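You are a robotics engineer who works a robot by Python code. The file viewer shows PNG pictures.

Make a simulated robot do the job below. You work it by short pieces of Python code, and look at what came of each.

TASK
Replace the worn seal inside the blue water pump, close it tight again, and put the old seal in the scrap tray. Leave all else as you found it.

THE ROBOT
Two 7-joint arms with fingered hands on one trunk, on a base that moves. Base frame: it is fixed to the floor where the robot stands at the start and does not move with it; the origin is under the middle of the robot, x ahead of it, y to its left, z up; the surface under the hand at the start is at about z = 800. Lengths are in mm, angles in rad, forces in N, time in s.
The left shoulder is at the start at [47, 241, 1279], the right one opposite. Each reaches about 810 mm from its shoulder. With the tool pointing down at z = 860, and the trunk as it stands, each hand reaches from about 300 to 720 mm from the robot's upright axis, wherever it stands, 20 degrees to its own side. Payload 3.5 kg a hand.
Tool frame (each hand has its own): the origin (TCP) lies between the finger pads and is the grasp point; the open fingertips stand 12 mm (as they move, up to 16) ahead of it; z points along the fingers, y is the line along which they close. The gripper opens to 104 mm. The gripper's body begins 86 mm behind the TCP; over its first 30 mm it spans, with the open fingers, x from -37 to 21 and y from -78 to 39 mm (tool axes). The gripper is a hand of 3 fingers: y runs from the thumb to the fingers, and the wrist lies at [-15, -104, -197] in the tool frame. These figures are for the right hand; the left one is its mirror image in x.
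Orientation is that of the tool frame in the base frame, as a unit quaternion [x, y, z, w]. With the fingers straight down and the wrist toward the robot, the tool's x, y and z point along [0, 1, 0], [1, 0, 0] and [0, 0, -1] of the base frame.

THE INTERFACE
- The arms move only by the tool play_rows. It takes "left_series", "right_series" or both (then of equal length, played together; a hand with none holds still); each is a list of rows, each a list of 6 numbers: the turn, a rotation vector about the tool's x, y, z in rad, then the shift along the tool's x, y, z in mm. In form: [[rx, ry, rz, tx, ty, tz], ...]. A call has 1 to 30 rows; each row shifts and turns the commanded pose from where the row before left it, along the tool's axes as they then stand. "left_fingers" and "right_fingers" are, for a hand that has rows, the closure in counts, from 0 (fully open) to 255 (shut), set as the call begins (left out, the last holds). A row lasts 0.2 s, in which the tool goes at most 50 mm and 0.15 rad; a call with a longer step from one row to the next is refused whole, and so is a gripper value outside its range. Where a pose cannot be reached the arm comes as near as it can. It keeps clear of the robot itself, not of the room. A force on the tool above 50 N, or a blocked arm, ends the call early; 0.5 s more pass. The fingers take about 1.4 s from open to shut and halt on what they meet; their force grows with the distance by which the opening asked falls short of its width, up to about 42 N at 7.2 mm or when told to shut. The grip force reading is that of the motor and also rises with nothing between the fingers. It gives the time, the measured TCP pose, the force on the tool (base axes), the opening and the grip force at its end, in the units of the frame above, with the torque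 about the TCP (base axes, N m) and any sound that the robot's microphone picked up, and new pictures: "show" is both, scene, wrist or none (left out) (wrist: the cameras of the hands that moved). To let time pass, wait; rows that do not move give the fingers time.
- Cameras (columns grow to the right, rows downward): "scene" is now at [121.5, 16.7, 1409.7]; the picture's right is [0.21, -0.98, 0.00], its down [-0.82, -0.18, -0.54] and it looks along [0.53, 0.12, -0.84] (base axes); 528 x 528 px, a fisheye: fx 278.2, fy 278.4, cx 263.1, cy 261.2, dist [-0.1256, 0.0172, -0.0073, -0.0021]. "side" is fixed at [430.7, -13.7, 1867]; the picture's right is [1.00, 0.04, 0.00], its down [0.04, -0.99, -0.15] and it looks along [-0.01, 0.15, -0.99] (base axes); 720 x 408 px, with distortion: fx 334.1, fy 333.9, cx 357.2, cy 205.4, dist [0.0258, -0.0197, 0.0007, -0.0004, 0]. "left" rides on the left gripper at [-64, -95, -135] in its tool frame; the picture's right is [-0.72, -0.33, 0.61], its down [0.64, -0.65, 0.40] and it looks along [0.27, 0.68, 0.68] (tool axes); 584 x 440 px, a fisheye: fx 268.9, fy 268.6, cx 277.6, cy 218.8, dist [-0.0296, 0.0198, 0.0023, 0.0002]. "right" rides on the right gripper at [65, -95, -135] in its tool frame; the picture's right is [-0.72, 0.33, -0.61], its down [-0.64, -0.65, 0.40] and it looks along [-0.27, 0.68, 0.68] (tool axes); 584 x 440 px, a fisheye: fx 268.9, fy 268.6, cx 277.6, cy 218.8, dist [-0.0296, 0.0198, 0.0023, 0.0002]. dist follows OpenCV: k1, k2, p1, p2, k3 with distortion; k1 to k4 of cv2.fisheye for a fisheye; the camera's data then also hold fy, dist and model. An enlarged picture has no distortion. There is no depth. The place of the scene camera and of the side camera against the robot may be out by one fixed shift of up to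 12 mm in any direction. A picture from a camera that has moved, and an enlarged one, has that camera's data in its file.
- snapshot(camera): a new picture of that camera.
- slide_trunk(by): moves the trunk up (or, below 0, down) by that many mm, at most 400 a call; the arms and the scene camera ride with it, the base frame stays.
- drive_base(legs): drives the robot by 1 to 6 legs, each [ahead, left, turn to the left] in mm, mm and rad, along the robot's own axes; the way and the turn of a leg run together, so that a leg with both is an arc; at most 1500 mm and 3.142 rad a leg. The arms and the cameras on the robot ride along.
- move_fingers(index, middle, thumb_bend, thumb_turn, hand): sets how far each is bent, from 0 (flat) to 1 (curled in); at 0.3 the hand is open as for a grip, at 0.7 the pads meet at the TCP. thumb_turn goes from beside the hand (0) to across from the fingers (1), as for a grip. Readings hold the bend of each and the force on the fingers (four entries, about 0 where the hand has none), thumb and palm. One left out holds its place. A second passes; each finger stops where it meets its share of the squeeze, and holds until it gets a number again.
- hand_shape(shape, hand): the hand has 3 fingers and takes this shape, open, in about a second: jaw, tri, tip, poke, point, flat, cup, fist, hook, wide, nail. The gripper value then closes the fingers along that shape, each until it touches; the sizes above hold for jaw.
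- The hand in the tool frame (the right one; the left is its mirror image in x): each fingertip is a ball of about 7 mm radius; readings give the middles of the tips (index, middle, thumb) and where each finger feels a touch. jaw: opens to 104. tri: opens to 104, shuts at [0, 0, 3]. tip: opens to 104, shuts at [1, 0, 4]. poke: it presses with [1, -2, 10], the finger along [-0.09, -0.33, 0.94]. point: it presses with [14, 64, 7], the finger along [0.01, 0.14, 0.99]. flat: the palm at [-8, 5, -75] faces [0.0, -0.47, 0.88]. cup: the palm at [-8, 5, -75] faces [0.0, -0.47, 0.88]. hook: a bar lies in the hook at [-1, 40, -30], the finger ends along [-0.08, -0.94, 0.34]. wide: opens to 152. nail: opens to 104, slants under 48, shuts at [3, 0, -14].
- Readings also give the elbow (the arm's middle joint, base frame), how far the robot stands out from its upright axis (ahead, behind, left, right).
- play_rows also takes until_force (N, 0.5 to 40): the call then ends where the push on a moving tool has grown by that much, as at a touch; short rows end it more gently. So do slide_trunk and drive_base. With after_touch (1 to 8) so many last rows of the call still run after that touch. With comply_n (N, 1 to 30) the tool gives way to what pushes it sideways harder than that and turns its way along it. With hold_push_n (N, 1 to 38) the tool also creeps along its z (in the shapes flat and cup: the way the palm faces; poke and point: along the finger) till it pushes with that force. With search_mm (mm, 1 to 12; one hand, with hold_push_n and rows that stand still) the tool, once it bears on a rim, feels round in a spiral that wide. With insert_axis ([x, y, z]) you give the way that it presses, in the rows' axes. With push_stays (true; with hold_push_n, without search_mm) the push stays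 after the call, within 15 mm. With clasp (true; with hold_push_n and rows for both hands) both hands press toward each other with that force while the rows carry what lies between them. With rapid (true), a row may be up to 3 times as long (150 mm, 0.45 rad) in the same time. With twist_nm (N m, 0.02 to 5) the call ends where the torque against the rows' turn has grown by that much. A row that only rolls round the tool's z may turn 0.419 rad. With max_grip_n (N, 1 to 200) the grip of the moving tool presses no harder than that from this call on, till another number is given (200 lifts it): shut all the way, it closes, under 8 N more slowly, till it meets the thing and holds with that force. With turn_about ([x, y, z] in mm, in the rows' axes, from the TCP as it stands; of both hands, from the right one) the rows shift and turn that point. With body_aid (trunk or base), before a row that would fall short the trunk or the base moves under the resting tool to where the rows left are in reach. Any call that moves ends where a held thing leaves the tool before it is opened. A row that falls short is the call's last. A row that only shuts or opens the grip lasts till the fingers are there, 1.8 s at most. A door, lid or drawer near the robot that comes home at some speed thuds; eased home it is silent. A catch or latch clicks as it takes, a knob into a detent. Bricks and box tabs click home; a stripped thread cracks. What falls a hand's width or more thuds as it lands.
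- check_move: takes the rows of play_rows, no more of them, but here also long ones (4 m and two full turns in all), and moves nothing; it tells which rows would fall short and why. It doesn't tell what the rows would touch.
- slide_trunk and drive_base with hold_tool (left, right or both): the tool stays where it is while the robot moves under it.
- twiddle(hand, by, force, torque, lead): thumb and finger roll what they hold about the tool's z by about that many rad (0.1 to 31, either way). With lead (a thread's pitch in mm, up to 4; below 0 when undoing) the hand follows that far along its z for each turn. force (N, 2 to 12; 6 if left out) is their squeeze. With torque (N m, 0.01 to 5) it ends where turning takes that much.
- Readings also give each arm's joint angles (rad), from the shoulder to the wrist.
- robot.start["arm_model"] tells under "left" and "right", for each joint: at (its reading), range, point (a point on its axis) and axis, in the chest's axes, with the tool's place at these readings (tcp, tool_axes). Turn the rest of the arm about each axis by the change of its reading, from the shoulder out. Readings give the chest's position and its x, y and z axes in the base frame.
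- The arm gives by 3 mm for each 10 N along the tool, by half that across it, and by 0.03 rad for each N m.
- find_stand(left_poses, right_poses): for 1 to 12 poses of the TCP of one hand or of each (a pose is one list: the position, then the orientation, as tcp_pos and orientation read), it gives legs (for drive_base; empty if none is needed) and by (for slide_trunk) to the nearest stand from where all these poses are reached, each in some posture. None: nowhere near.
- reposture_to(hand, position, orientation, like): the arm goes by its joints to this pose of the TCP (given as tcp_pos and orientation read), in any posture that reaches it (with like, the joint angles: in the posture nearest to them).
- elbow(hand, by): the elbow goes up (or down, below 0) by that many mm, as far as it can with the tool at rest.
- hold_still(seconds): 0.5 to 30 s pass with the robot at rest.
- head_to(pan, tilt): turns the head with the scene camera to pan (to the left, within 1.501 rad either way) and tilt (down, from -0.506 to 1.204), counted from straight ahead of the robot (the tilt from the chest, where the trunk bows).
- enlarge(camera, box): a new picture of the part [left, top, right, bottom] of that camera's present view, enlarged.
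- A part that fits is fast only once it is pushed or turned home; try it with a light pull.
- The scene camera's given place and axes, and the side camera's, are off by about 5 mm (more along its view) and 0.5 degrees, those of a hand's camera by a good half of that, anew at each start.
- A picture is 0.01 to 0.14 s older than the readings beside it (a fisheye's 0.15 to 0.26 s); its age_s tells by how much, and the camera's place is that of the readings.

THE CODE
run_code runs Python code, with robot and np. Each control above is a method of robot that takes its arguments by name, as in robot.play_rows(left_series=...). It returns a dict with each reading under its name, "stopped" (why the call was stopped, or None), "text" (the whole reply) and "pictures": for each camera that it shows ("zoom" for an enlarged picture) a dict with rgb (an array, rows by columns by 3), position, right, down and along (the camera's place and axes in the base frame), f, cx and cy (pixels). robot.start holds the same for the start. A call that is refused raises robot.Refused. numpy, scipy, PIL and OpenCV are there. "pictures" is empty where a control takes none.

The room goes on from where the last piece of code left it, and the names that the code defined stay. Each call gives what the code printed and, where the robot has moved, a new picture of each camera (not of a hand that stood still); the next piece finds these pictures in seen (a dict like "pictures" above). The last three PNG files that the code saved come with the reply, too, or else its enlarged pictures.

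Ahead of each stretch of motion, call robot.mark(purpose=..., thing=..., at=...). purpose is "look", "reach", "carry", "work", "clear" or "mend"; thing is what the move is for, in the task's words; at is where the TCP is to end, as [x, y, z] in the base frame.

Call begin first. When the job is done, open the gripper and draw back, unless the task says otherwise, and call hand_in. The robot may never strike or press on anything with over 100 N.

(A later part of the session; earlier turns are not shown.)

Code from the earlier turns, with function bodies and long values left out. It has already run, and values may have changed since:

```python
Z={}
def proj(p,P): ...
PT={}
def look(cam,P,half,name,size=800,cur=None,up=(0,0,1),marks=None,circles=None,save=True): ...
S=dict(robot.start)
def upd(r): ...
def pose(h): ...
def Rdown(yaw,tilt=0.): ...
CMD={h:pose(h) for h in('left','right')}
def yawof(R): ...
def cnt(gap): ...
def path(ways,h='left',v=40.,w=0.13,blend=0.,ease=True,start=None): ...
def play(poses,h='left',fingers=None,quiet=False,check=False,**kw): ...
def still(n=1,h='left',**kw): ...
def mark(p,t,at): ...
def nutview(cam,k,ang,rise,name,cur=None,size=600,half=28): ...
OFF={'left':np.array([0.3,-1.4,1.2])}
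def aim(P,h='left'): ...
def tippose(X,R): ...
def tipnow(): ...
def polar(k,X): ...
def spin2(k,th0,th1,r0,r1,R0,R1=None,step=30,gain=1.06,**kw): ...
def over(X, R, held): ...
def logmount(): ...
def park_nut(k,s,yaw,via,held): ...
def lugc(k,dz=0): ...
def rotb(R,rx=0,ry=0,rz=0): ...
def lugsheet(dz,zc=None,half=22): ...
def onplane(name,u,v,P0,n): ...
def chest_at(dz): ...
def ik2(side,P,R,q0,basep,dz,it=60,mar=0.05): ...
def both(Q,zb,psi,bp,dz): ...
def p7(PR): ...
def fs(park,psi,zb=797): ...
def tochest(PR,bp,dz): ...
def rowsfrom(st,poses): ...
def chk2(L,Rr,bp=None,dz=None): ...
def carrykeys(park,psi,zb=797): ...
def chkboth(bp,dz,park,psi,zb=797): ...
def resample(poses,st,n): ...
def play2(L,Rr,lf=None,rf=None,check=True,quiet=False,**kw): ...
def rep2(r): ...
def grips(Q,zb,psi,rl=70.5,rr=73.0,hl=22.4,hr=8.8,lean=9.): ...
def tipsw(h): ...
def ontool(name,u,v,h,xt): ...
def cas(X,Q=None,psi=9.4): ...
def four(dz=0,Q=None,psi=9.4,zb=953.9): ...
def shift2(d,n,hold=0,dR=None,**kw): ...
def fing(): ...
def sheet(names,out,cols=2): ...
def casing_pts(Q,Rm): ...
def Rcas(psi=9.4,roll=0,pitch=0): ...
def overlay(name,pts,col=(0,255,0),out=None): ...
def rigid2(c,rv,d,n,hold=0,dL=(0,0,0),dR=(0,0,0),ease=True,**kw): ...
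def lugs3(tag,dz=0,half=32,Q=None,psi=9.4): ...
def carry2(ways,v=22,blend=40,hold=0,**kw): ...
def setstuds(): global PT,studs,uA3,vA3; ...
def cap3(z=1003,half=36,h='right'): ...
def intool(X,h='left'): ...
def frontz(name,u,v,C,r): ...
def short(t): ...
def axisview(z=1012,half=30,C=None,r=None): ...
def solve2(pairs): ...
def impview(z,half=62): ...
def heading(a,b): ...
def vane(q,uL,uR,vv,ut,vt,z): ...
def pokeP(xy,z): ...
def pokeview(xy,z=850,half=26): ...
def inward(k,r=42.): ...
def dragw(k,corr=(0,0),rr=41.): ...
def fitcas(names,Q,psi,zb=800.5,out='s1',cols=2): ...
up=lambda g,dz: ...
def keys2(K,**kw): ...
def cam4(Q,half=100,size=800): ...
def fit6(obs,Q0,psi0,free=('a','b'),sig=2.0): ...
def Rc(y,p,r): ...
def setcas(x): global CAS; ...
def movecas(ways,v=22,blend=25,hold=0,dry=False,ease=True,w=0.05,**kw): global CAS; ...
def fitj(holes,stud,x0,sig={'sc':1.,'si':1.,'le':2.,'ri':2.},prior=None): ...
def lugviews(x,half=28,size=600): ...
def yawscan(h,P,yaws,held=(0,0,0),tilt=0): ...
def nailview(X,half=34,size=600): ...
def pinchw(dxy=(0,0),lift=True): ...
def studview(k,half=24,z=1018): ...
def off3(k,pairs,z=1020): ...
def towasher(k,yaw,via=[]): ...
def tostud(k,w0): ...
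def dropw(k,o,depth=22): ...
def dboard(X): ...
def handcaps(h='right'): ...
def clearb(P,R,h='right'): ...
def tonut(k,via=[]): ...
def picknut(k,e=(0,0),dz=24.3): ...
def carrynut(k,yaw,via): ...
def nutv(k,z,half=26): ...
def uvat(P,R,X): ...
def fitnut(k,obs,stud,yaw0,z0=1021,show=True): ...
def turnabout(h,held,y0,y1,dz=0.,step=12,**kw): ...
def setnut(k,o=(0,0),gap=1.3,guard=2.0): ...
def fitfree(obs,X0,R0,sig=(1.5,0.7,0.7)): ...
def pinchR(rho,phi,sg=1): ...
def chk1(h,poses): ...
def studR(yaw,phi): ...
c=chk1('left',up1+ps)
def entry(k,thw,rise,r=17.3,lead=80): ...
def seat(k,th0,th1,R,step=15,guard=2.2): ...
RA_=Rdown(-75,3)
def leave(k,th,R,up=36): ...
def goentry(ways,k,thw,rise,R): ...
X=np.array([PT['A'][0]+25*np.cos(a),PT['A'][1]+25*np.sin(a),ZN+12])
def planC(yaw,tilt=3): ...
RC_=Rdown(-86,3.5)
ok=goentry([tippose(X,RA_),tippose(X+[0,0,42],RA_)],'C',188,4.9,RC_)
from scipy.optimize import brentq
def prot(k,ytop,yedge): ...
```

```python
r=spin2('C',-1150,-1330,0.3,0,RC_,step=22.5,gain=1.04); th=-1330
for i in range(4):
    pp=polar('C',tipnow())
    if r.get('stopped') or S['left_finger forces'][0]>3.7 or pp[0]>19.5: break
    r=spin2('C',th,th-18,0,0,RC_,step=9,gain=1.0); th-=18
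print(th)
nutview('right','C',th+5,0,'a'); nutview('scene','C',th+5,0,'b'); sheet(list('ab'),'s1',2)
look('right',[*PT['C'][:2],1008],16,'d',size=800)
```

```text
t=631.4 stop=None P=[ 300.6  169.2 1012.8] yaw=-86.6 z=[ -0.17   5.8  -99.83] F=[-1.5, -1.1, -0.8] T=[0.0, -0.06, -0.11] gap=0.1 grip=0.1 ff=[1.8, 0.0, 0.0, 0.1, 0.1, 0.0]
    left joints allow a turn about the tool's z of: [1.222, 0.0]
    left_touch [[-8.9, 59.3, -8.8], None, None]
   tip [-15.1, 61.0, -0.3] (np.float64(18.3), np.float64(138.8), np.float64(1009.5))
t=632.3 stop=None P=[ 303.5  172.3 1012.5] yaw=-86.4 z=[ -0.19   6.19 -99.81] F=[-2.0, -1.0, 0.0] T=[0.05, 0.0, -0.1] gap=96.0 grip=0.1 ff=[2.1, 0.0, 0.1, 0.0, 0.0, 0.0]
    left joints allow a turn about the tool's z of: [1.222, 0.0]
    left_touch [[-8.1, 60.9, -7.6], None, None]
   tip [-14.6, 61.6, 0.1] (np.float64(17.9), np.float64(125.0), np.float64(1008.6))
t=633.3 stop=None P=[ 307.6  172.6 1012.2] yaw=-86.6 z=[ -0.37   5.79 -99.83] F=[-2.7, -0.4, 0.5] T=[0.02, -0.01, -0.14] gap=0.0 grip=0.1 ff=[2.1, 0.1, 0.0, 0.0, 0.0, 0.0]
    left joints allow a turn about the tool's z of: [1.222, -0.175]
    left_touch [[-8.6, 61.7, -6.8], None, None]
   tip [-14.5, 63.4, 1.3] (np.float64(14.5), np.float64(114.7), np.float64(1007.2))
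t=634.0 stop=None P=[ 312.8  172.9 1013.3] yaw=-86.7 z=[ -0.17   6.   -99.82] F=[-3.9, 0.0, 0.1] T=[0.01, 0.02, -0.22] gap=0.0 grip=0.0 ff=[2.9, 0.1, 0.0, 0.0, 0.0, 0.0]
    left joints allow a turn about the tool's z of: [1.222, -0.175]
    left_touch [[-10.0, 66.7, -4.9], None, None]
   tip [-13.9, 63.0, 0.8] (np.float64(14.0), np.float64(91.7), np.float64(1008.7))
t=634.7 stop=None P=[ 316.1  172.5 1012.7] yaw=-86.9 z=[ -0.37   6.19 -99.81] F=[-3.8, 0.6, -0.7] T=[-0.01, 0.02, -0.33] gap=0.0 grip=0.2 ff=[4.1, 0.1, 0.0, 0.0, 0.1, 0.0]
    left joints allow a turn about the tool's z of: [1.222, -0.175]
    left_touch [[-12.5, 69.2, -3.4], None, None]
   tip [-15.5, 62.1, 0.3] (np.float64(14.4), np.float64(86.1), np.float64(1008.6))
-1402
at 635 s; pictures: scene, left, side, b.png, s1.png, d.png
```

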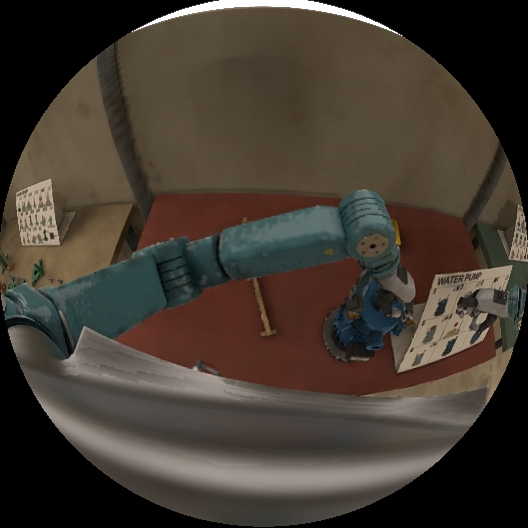

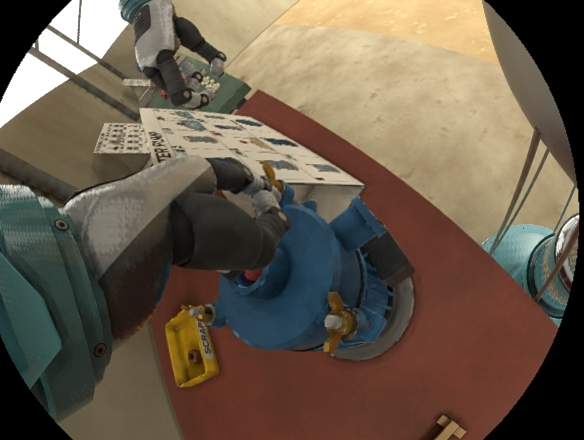

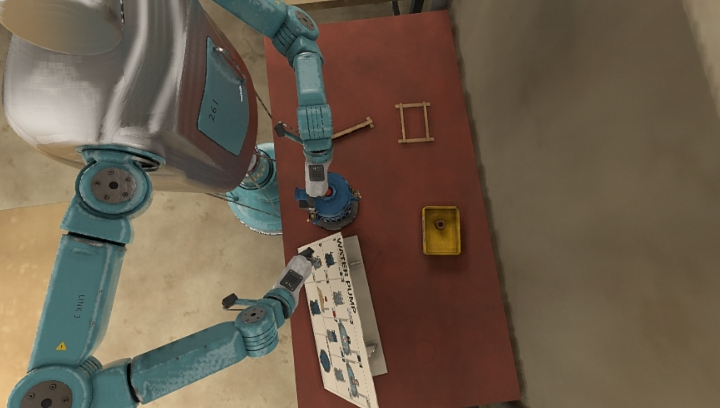

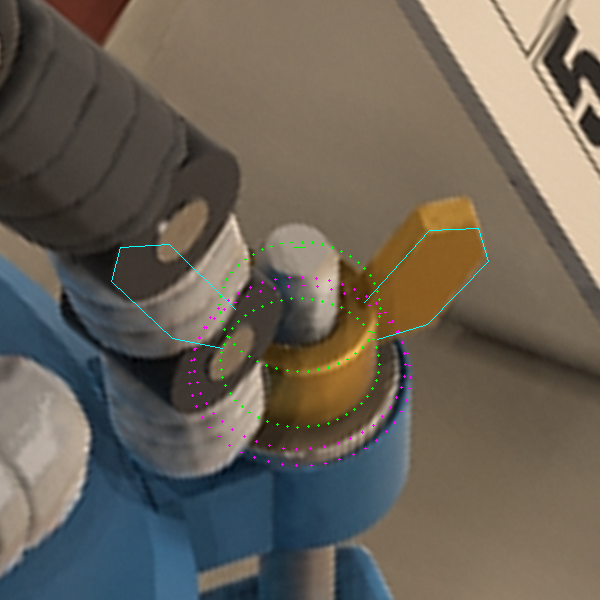

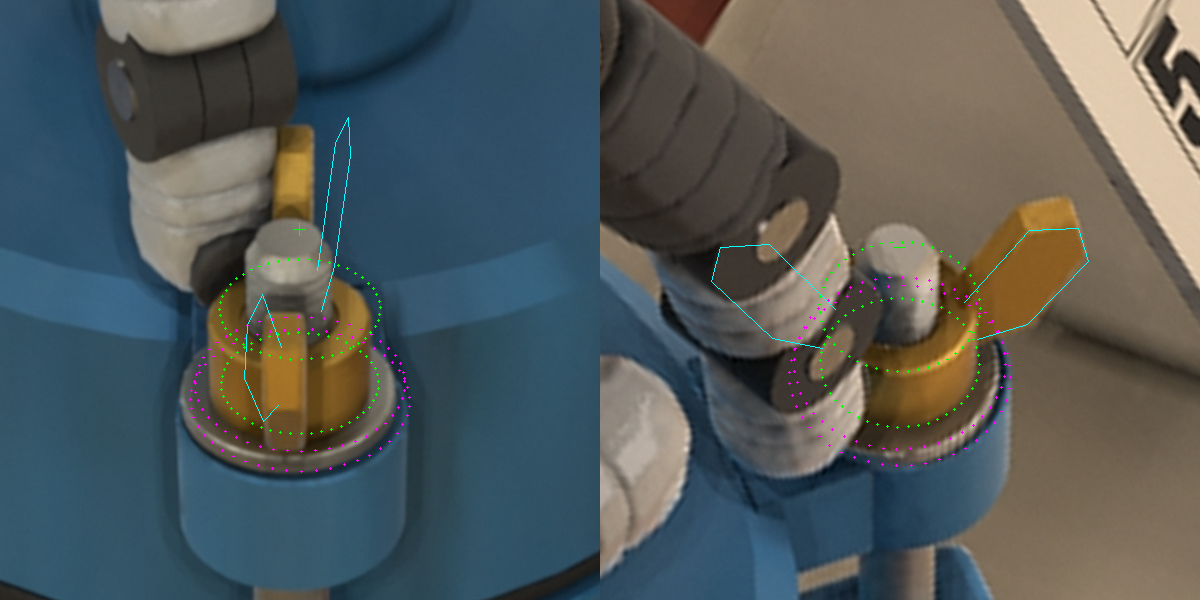

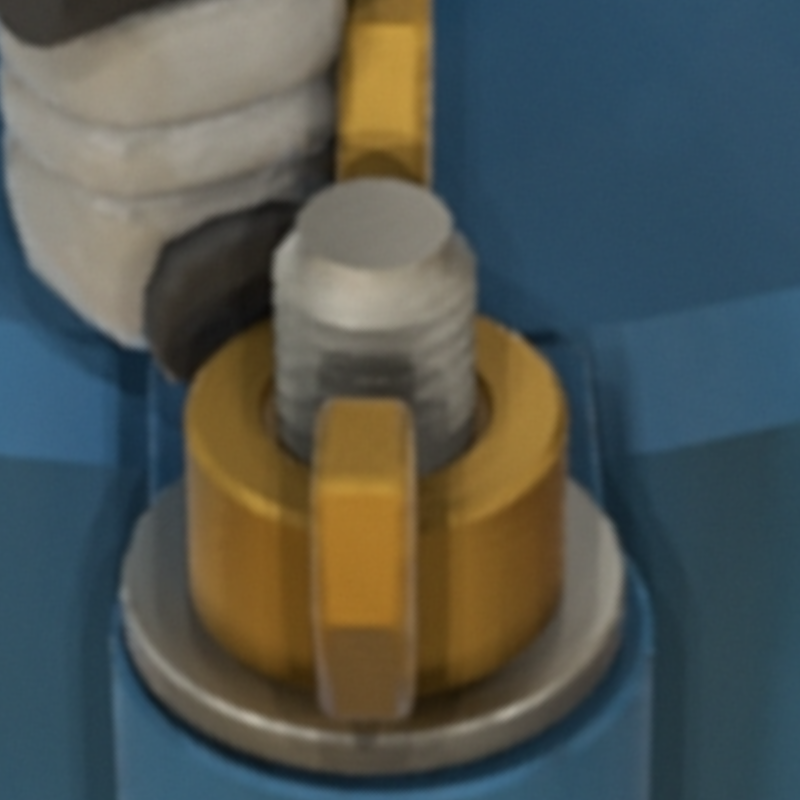

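```python
OFF['left']=np.array([0.2,-1.4,2.6])
HT=np.array([-1.1,0,3.5])
def overnut(k,yaw,z=1008.3,R=None):
    R=Rdown(yaw) if R is None else R
    return (aim(over([PT[k][0],PT[k][1],z],R,HT)),R)
w=leave('C',57,RC_,up=30); ps=[w[0]]+path([w[1]],'left',v=20,start=w[0])
p2=path([overnut('C',-72,1042),overnut('C',-72,1016)],'left',v=24,blend=12,start=w[1])
c=chk1('left',ps+p2+[overnut('C',y) for y in range(-72,-135,-8)]); print(c); assert c=='OK'
mark('reach','wing nut',overnut('C',-72)[0])
r=play(ps,'left',quiet=True)
r=upd(robot.hand_shape(shape='tip',hand='left'))
r=play(p2+[p2[-1]],'left',fingers=cnt(28))
print(pose('left')[0]-CMD['left'][0],S['left_fingertips'],tipsw('left'))
nutv('C',1012,34)
```

```text
: row 7, 8, 9 (row 7: the arm would meet the robot's body; short by 9.0 mm and 0.035 rad; another posture of the arm reaches the last pose; with body_aid the robot looks for 
Traceback (most recent call last):
  File "code236", line 8, in <module>
    c=chk1('left',ps+p2+[overnut('C',y) for y in range(-72,-135,-8)]); print(c); assert c=='OK'
                                                                                        ^^^^^^^
AssertionError
at 635 s; pictures: scene, side
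```

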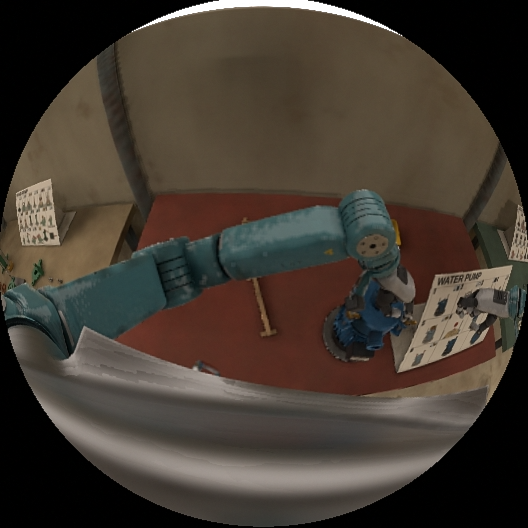

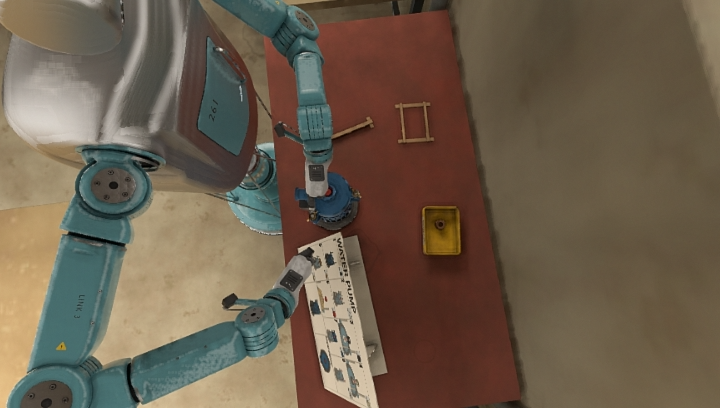

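```python
for phi in(-6,-10,-14):
    R=studR(-72,phi)
    p2=path([overnut('C',0,1038,R),overnut('C',0,1016,R)],'left',v=24,blend=12,start=w[1])
    print(phi,len(ps+p2),chk1('left',ps+p2+[overnut('C',0,R=studR(y,phi)) for y in range(-72,-135,-8)]))
for phi in(0,-10,10,-20,20):
    base=[w[1],overnut('C',0,1050,studR(-86,-8)),overnut('A',0,1050,studR(-60,phi))]
    for y0 in(12,5,-2):
        print('A',phi,y0,chk1('left',base+[overnut('A',0,1040,studR(y0,phi))]+[overnut('A',0,R=studR(y,phi)) for y in range(y0,-50,-10)])[:90])
```

```text
-6 11 : row 7, 8, 9 (row 7: the arm would meet the robot's body; short by 6.0 mm and 0.017 rad; the last pose is in reach with the trunk moved by -100.0 mm; with body_aid the robot
-10 11 : row 7, 8, 9 (row 7: the arm would meet the robot's body; short by 6.0 mm and 0.017 rad; the last pose is in reach with the trunk moved by -200.0 mm; with body_aid the robot
-14 11 : row 7, 8, 9, 19 (row 7: the arm would meet the robot's body; short by 5.0 mm and 0.017 rad; no clear posture reaches the last pose from here; it does with the base 0.0 mm a
A 0 12 : row 3, 4, 5, 6, 7, 8, 9, 10, 11 (row 3: the arm would meet the robot's body; short by 73
A 0 5 : row 3, 4, 5, 6, 7, 8, 9, 10 (row 3: the arm would meet the robot's body; short by 73.0 m
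A 0 -2 : row 3, 4, 5, 6, 7, 8, 9 (row 3: the arm would meet the robot's body; short by 73.0 mm an
A -10 12 : row 3, 4, 5, 6, 7, 8, 9, 10, 11 (row 3: the arm would meet the robot's body; short by 48
A -10 5 : row 3, 4, 5, 6, 7, 8, 9, 10 (row 3: the arm would meet the robot's body; short by 48.0 m
A -10 -2 : row 3, 4, 5, 6, 7, 8, 9 (row 3: the arm would meet the robot's body; short by 48.0 mm an
A 10 12 : row 3, 4, 5, 6, 7, 8, 9, 10, 11 (row 3: the arm would meet the robot's body; short by 85
A 10 5 : row 3, 4, 5, 6, 7, 8, 9, 10 (row 3: the arm would meet the robot's body; short by 85.0 m
A 10 -2 : row 3, 4, 5, 6, 7, 8, 9 (row 3: the arm would meet the robot's body; short by 85.0 mm an
A -20 12 : row 3, 4, 5, 6, 7, 8, 9, 10, 11 (row 3: the arm would meet the robot's body; short by 4.
A -20 5 : row 3, 4, 5, 6, 7, 8, 9, 10 (row 3: the arm would meet the robot's body; short by 4.0 mm
A -20 -2 : row 3, 4, 5, 6, 7, 8, 9 (row 3: the arm would meet the robot's body; short by 4.0 mm and
A 20 12 : row 3, 4, 5, 6, 7, 8, 9, 10, 11 (row 3: the arm would meet the robot's body; short by 93
A 20 5 : row 3, 4, 5, 6, 7, 8, 9, 10 (row 3: the arm would meet the robot's body; short by 93.0 m
A 20 -2 : row 3, 4, 5, 6, 7, 8, 9 (row 3: the arm would meet the robot's body; short by 93.0 mm an
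at 635 s; pictures: scene, side
```

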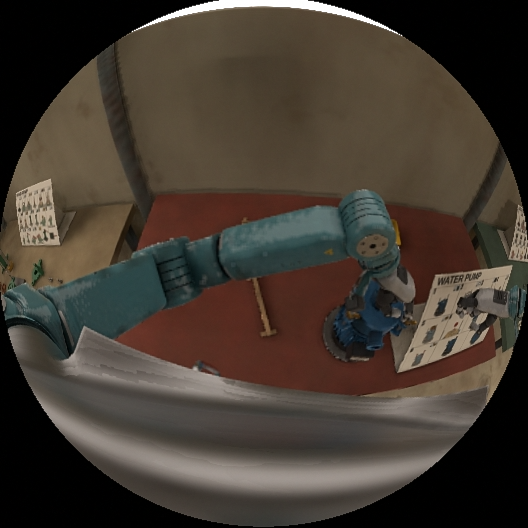

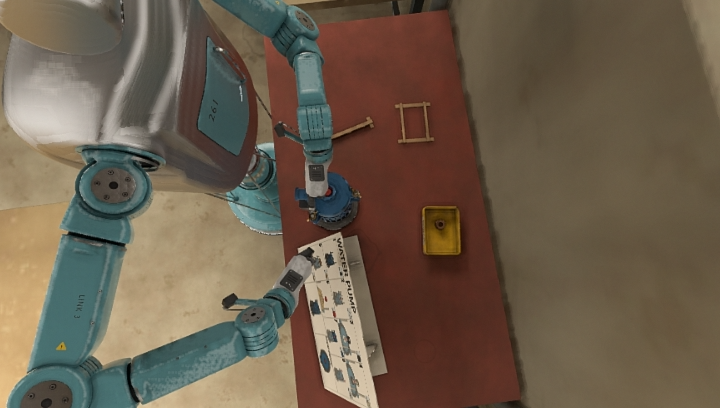

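```python
def chk2(pl,pr):
    n=max(len(pl),len(pr)); pl=pl+[pl[-1]]*(n-len(pl)); pr=pr+[pr[-1]]*(n-len(pr))
    t=robot.check_move(left_series=rowsfrom(pose('left'),pl),right_series=rowsfrom(pose('right'),pr))['text']
    return [l[:160] for l in t.split('\n')[:2]]
Pr,Rr=CMD['right']; print(Pr,S['chest position'])
REST=(Pr+[-15,-60,10],Rr); pr=path([REST],'right',v=20); print(clearb(*REST,'right'))
for phi in(0,-8,-14):
    R=studR(-72,phi)
    p2=path([overnut('C',0,1038,R),overnut('C',0,1016,R)],'left',v=24,blend=12,start=w[1])
    print(phi,chk2(ps+p2+[overnut('C',0,R=studR(y,phi)) for y in range(-72,-135,-8)],pr))
```

```text
[ 290.  -42. 1050.] [9.2, 328.0, 1333.1]
[131, 145, 154, 127, 178, 259]
0 ["left hand would fall short: row 7, 8, 9 (row 7: the arm would meet the robot's body; short by 7.0 mm and 0.017 rad; another posture of the arm reaches the last ", 'left fingertips at the last pose, as now bent (base frame): [[257.0, 55.0, 1010.0], [318.0, 95.0, 1067.0], [273.0, 81.0, 1037.0]]']
-8 ["left hand would fall short: row 7, 8, 9 (row 7: the arm would meet the robot's body; short by 6.0 mm and 0.017 rad; the last pose is in reach with the trunk mov", 'left fingertips at the last pose, as now bent (base frame): [[257.0, 55.0, 1012.0], [324.0, 91.0, 1065.0], [277.0, 79.0, 1039.0]]']
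-14 ["left hand would fall short: row 7, 8, 9, 19 (row 7: the arm would meet the robot's body; short by 5.0 mm and 0.017 rad; no clear posture reaches the last pose f", 'left fingertips at the last pose, as now bent (base frame): [[258.0, 54.0, 1014.0], [329.0, 87.0, 1063.0], [279.0, 77.0, 1040.0]]']
at 635 s; pictures: scene, side
```

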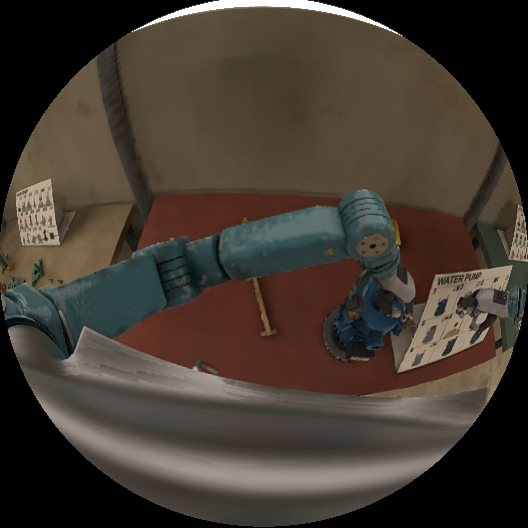

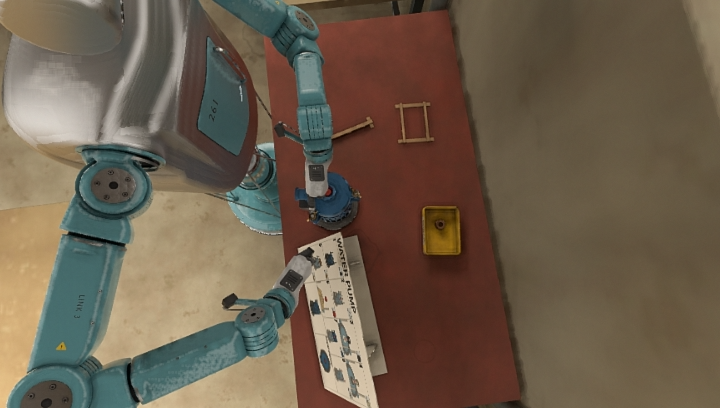

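```python
R=studR(-81,0)
p2=path([overnut('C',0,1038,R),overnut('C',0,1014,R)],'left',v=22,blend=12,start=w[1])
c=chk1('left',ps+p2+[overnut('C',0,R=studR(y,0)) for y in range(-81,-135,-8)]); print(c); assert c=='OK'
mark('reach','wing nut',overnut('C',-81)[0])
r=play(ps,'left',quiet=True)
r=upd(robot.hand_shape(shape='tip',hand='left'))
r=play(p2+[p2[-1]],'left',fingers=cnt(30))
print(pose('left')[0]-CMD['left'][0],S['left_fingertips'],tipsw('left'))
nutv('C',1012,34)
```

```text
: row 8, 9 (row 8: the arm would meet the robot's body; short by 4.0 mm and 0.0 rad; another posture of the arm reaches the last pose; with body_aid the robot looks for a pla
Traceback (most recent call last):
  File "code239", line 3, in <module>
    c=chk1('left',ps+p2+[overnut('C',0,R=studR(y,0)) for y in range(-81,-135,-8)]); print(c); assert c=='OK'
                                                                                                     ^^^^^^^
AssertionError
at 635 s; pictures: scene, side
```

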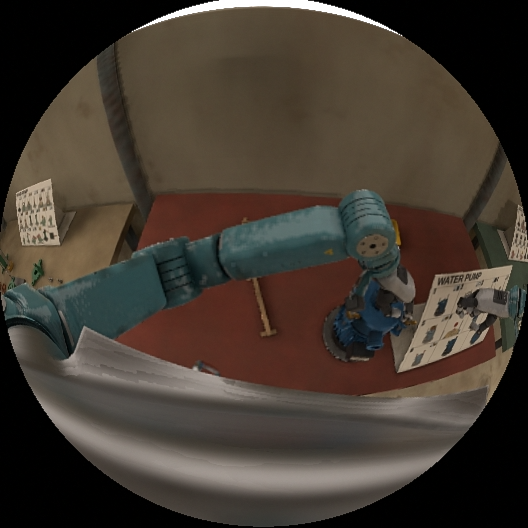

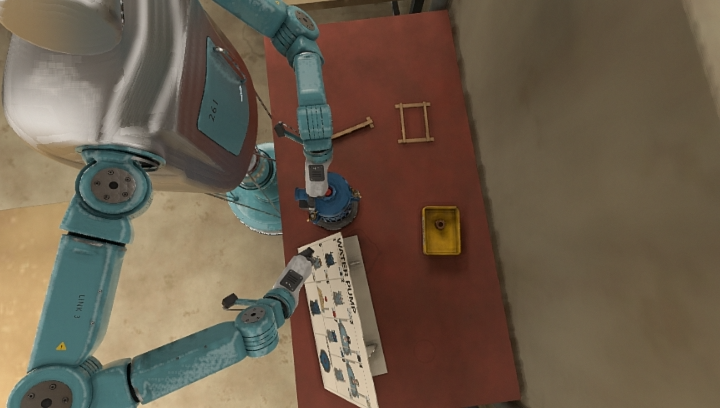

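```python
w=leave('C',57,RC_,up=26); ps=[w[0]]+path([w[1]],'left',v=20,start=w[0]); print(w[1][0])
best=None
for y0,zh in((-76,1033),(-81,1033),(-81,1030),(-84,1030)):
    R=studR(y0,0)
    p2=path([overnut('C',0,zh,R),overnut('C',0,1014,R)],'left',v=18,blend=8,start=w[1])
    c=chk1('left',ps+p2+[overnut('C',0,R=studR(y,0)) for y in range(y0,-135,-8)]); print(y0,zh,c)
    if c=='OK': best=y0; break
assert best
mark('reach','wing nut',overnut('C',best)[0])
r=play(ps,'left',quiet=True)
r=upd(robot.hand_shape(shape='tip',hand='left'))
r=play(p2+[p2[-1]],'left',fingers=cnt(30))
print(pose('left')[0]-CMD['left'][0],S['left_fingertips'],tipsw('left'))
nutv('C',1012,34)
```

```text
[ 303.65  176.04 1043.87]
-76 1033 : row 8, 9, 10 (row 8: the arm would meet the robot's body; short by 7.0 mm and 0.017 rad; another posture of the arm reaches the last pose; with body_aid the robot looks for
-81 1033 : row 9, 10 (row 9: the arm would meet the robot's body; short by 5.0 mm and 0.0 rad; another posture of the arm reaches the last pose; with body_aid the robot looks for a pl
-81 1030 : row 10 (row 10: the arm would meet the robot's body; short by 16.0 mm and 0.017 rad; another posture of the arm reaches the last pose; with body_aid the robot looks for a p
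-84 1030 OK
t=639.1 stop=None P=[ 304.6   94.5 1017.5] yaw=-84.5 z=[  -0.18   -0.41 -100.  ] F=[-0.5, -0.2, 0.5] T=[0.0, 0.02, 0.01] gap=26.2 grip=0.2 ff=[0.1, 0.0, 0.0, 0.1, 0.1, 0.0]
    left joints allow a turn about the tool's z of: [0.698, 0.0]
[ 0.72 -2.43  2.6 ] [[0.5, 22.8, 4.2], [8.8, -3.9, -47.0], [0.2, -22.9, 2.9]] [array([ 307.28,   71.84, 1013.39]), array([ 313.07,   99.42, 1064.47]), array([ 302.6 ,  117.3 , 1014.51])]
at 639 s; pictures: scene, left, side, b.png, c.png, s1.png
```

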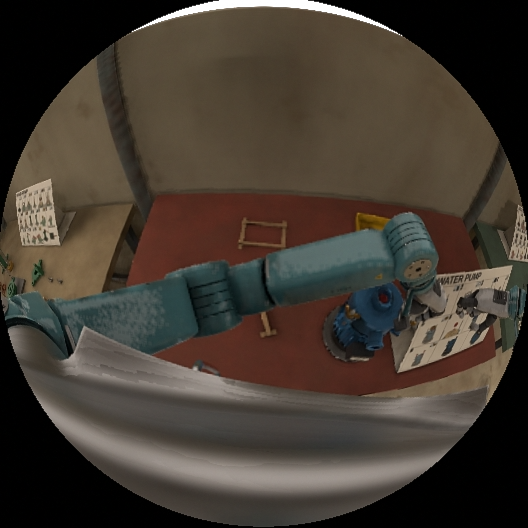

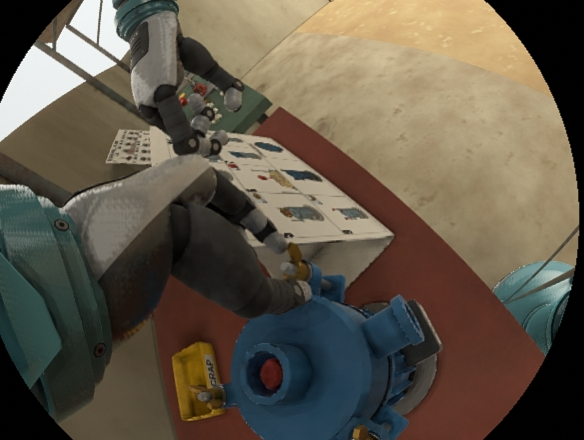

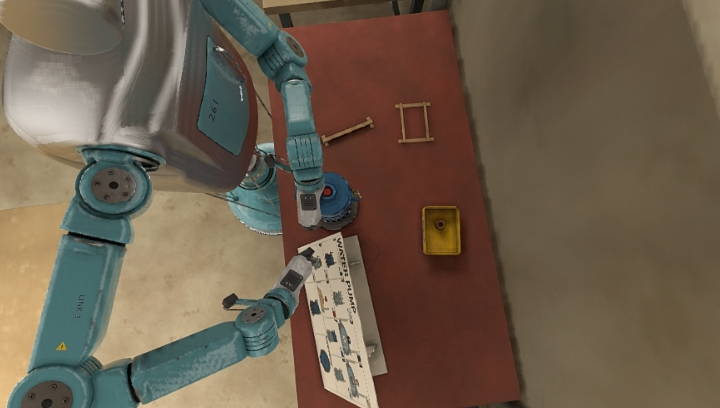

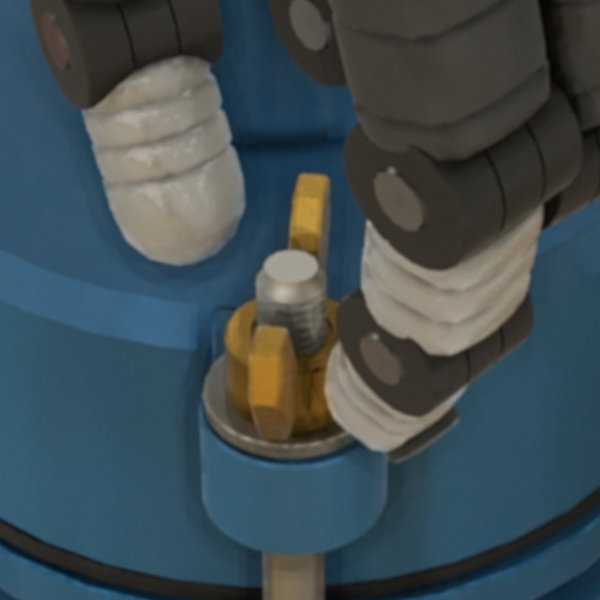

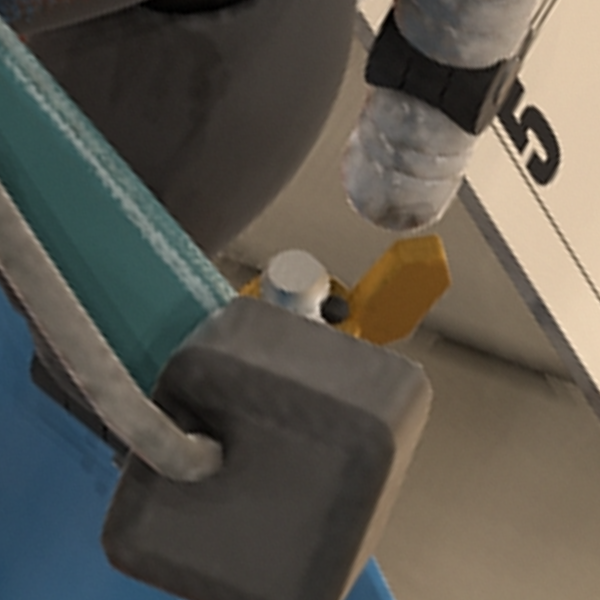

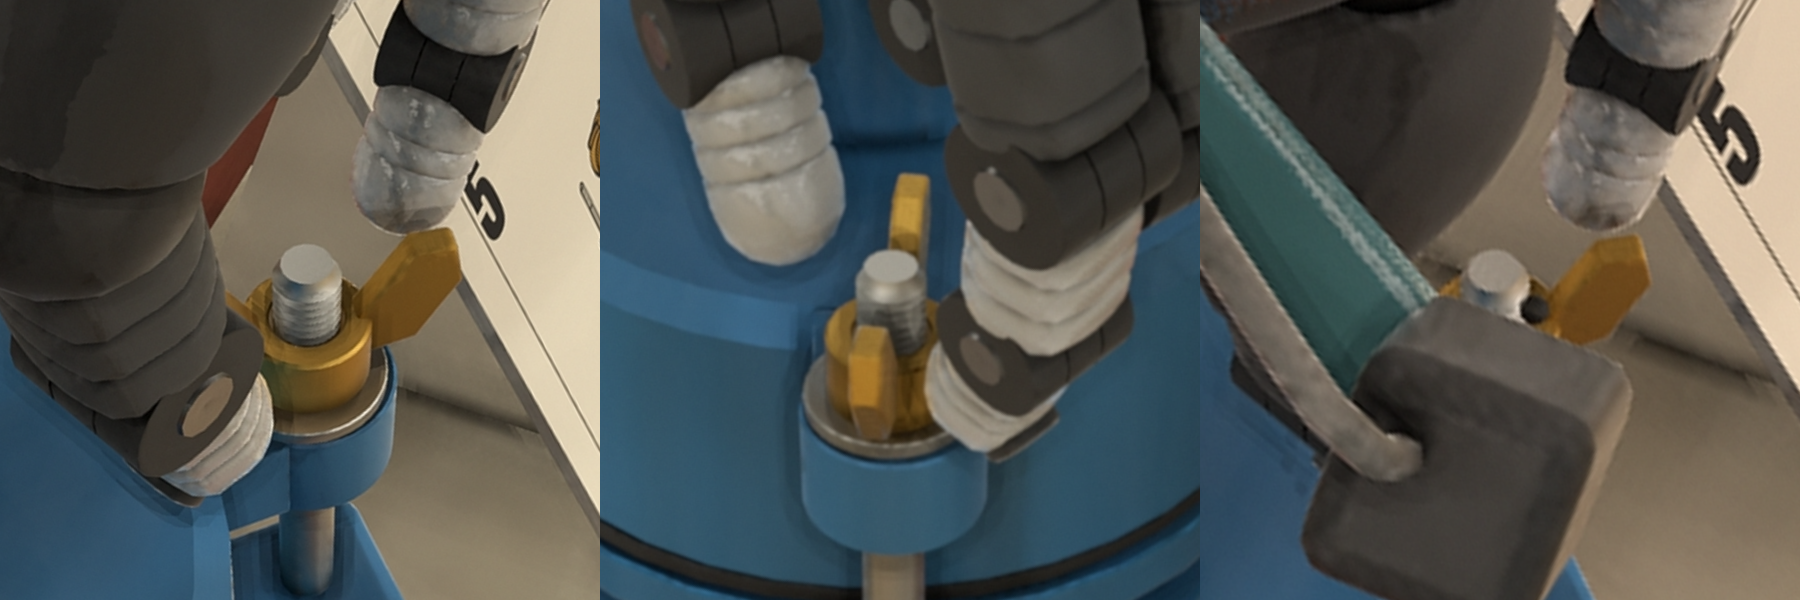

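```python
P0,R0=CMD['left']
mark('work','wing nut',P0-[0,0,6])
r=play([(P0-[0,0,3],R0),(P0-[0,0,6],R0),(P0-[0,0,6],R0)],'left',fingers=255,max_grip_n=14)
r=still(2,'left')
print(S['left_fingertips'])
def tighten(dmax=40,tw=0.16,step=3.):
    P0,R0=CMD['left']; off=OFF['left'].copy(); y0=yawof(pose('left')[1]); held=np.array([-0.5,0,3.5])
    r=turnabout('left',held,0,-dmax,step=step,twist_nm=tw)
    print('turned',(yawof(pose('left')[1])-y0+180)%360-180,S['left_fingertips'],r.get('heard'))
    return r
if S['left_finger_gap']>6 and abs(S['left_ft_torque'][2])<0.15:
    r=tighten(39)
nutview('right','C',57,0,'a'); nutview('left','C',57,0,'b'); sheet(list('ab'),'s1',2)
```

```text
t=640.1 stop=None P=[ 303.    96.1 1012. ] yaw=-84.5 z=[  -0.18   -0.41 -100.  ] F=[-0.2, -1.1, -0.4] T=[0.02, -0.01, 0.03] gap=6.4 grip=14.5 ff=[3.9, 0.0, 0.0, 0.2, 3.8, 0.0]
    left joints allow a turn about the tool's z of: [0.698, 0.0]
    left_touch [[0.3, 9.1, 4.5], None, [-0.6, -6.0, 4.4]]
t=641.0 stop=None P=[ 302.6   96.1 1011.6] yaw=-84.5 z=[  -0.18   -0.41 -100.  ] F=[-1.1, 1.5, -0.4] T=[0.03, 0.01, -0.02] gap=8.9 grip=6.6 ff=[6.1, 0.1, 0.0, 0.1, 6.7, 0.1]
    left joints allow a turn about the tool's z of: [0.698, 0.0]
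    left_mean force [-1.05, 0.31, -0.04]
    left_touch [[-0.2, 9.4, 3.9], None, [1.1, -5.5, 3.8]]
[[-1.0, 13.2, 4.1], [8.5, -3.2, -56.2], [-0.4, -11.9, 3.4]]
t=644.1 stop=None P=[ 302.    96.  1014.6] yaw=-123.2 z=[  -0.04   -0.82 -100.  ] F=[3.0, 0.9, 4.4] T=[0.0, -0.02, 0.11] gap=7.8 grip=14.0 ff=[9.1, 0.1, 0.0, 0.0, 14.1, 0.0]
    left joints allow a turn about the tool's z of: [0.0, -0.524]
    left_touch [[-2.8, 9.2, 9.9], None, [0.0, -5.3, 6.5]]
turned -38.74756128894646 [[0.4, 8.3, 2.9], [9.1, -2.4, -58.5], [-1.2, -4.6, 2.2]] None
at 644 s; pictures: scene, left, side, a.png, b.png, s1.png
```

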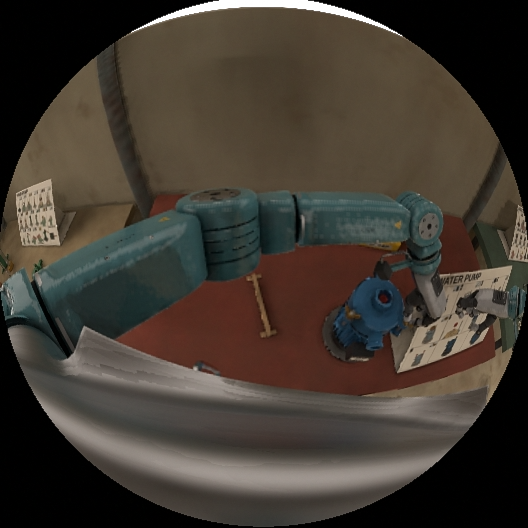

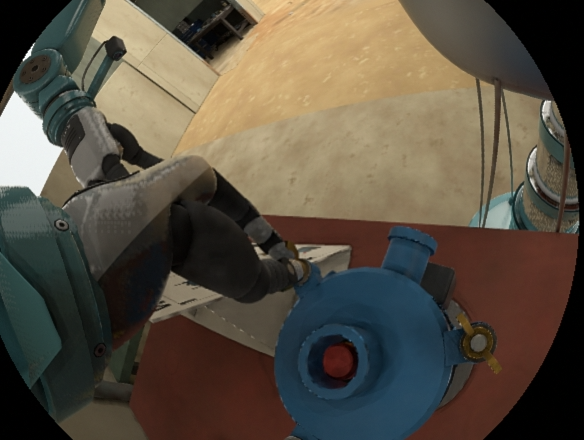

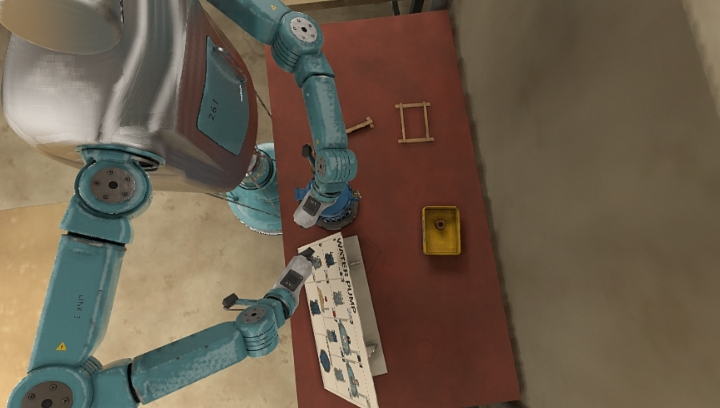

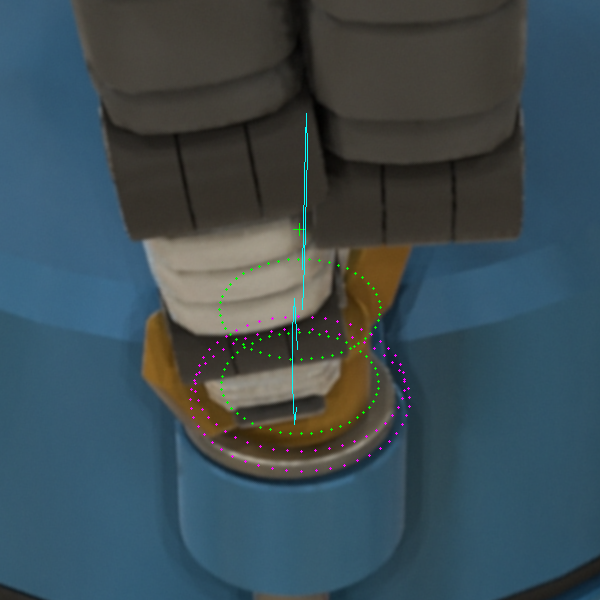

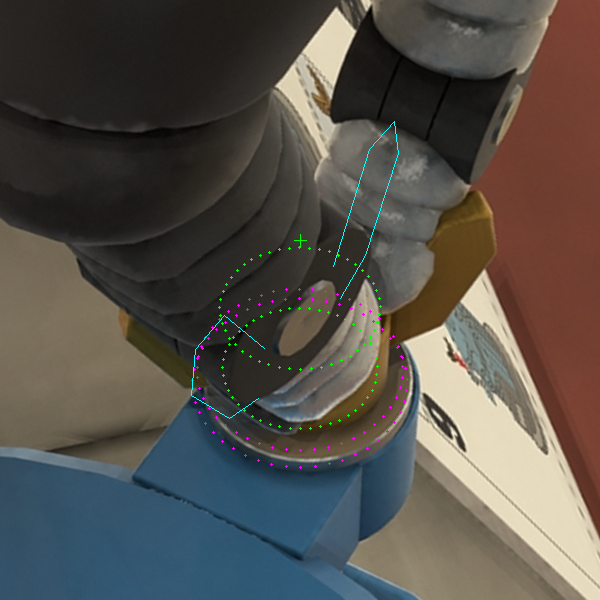

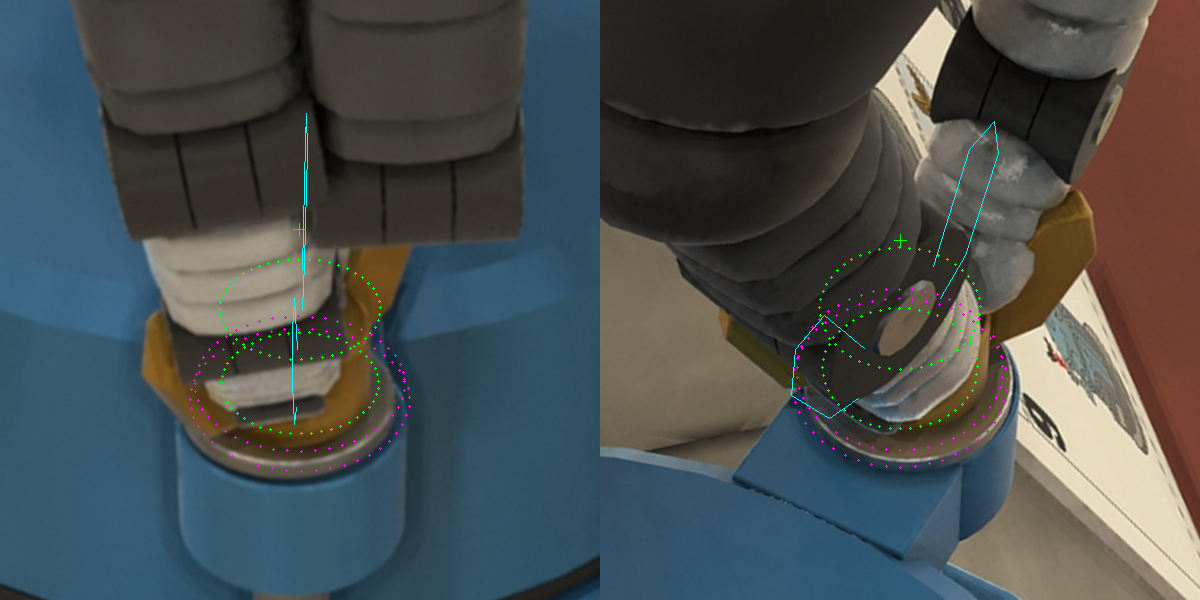

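```python
P0,R0=CMD['left']; held=np.array([-0.5,0,3.5]); Xc=P0+R0@held
for d in(-10,-20,-30,-40,-50,-60):
    ps=[]
    for a in np.arange(-3,d-1,-3):
        R=Rc(a,0,0)@R0; ps.append((Xc-R@held,R))
    print(d,chk1('left',ps)[:110],clearb(*ps[-1],'left'))
print(S['left_joint angles'],pose('left')[0]-CMD['left'][0])
nutview('right','C',15,0,'a'); nutview('left','C',15,0,'b'); nutview('scene','C',15,0,'c'); sheet(list('abc'),'s1',3)
```

```text
-10 OK [67, 74, 68, 62, 76, 161]
-20 OK [63, 68, 61, 59, 69, 152]
-30 OK [58, 58, 51, 53, 60, 140]
-40 OK [54, 51, 43, 47, 53, 130]
-50 OK [47, 44, 36, 41, 47, 120]
-60 OK [38, 34, 27, 36, 42, 106]
[1.161, -0.346, -1.401, 1.009, -1.599, 1.18, 2.203] [-1.8  -0.61  5.7 ]
at 644 s; pictures: scene, side, b.png, c.png, s1.png
```

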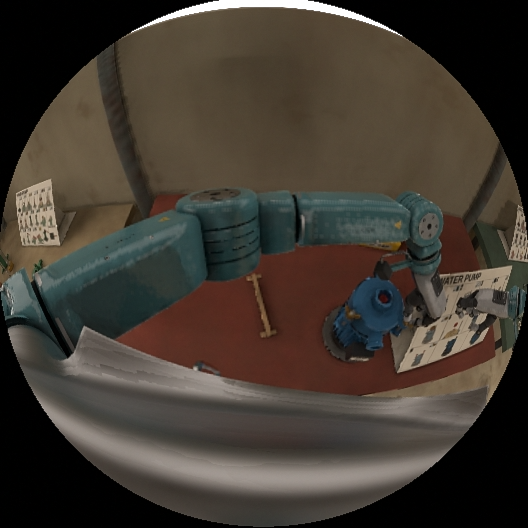

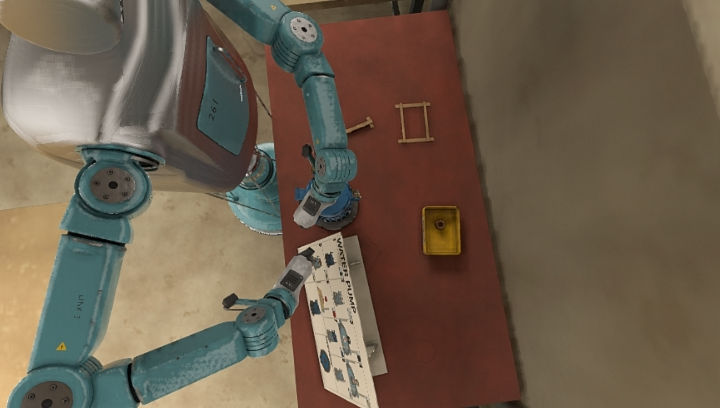

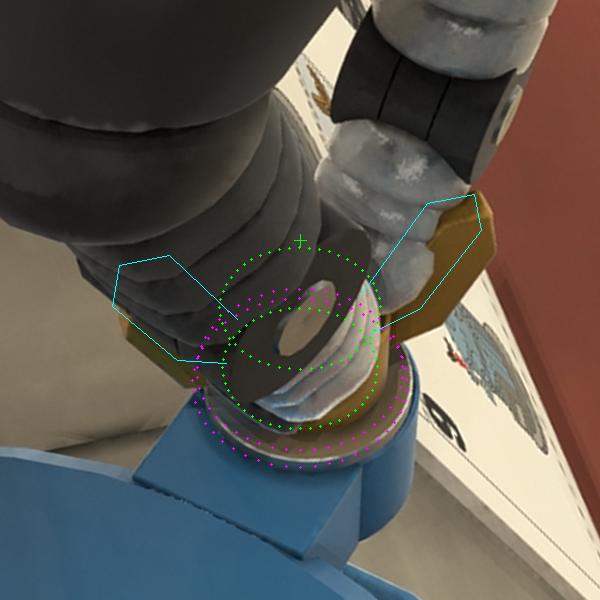

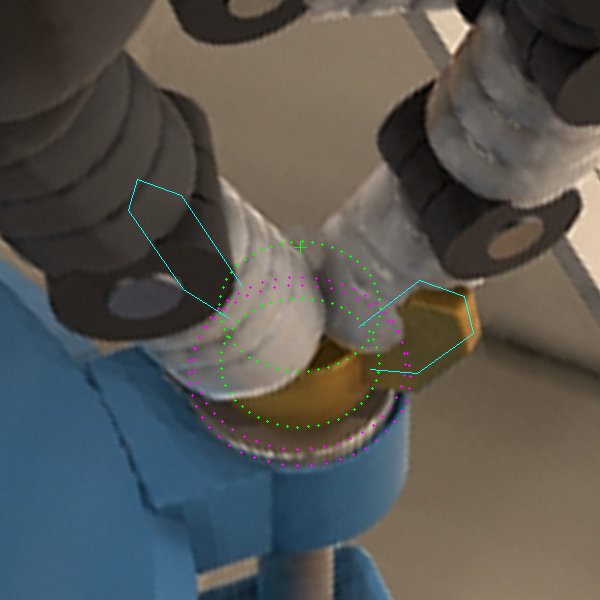

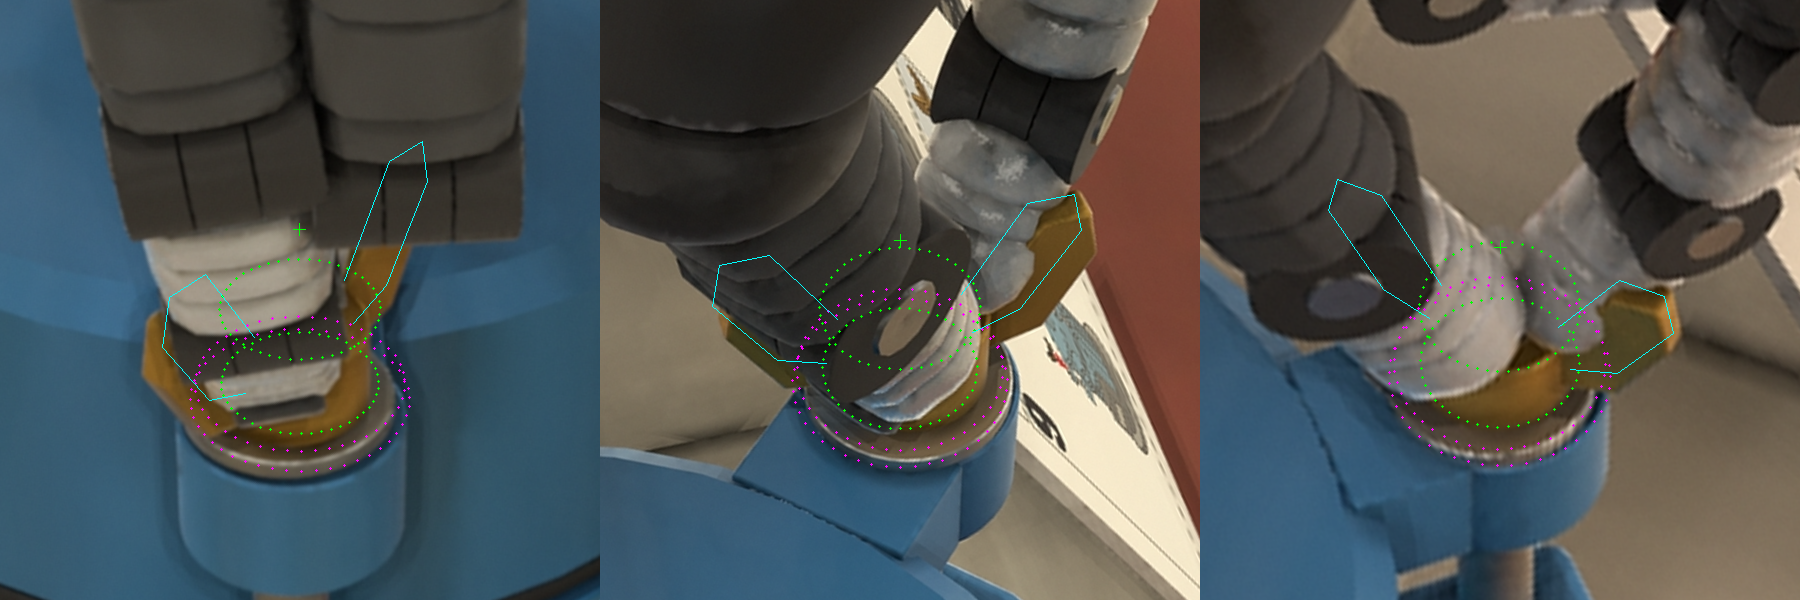

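```python
r=tighten(51,tw=0.10)
nutview('right','C',-10,0,'a'); nutview('left','C',-10,0,'b'); nutview('scene','C',-10,0,'c'); sheet(list('abc'),'s1',3)
```

```text
t=647.6 stop=None P=[ 304.8   96.8 1013.7] yaw=-136.7 z=[  0.7   -2.92 -99.95] F=[8.2, -10.0, 2.8] T=[-0.18, 0.01, 0.14] gap=7.2 grip=14.3 ff=[19.9, 0.1, 0.0, 0.0, 9.7, 0.1]
    left joints allow a turn about the tool's z of: [0.0, -0.698]
    left_touch [[-2.0, 9.2, 8.3], None, [-0.6, -4.0, 5.1]]
turned -13.43355748007292 [[-1.3, 9.4, 2.7], [8.3, -1.7, -57.6], [-1.3, -4.4, 0.7]] None
at 648 s; pictures: scene, left, side, b.png, c.png, s1.png
```

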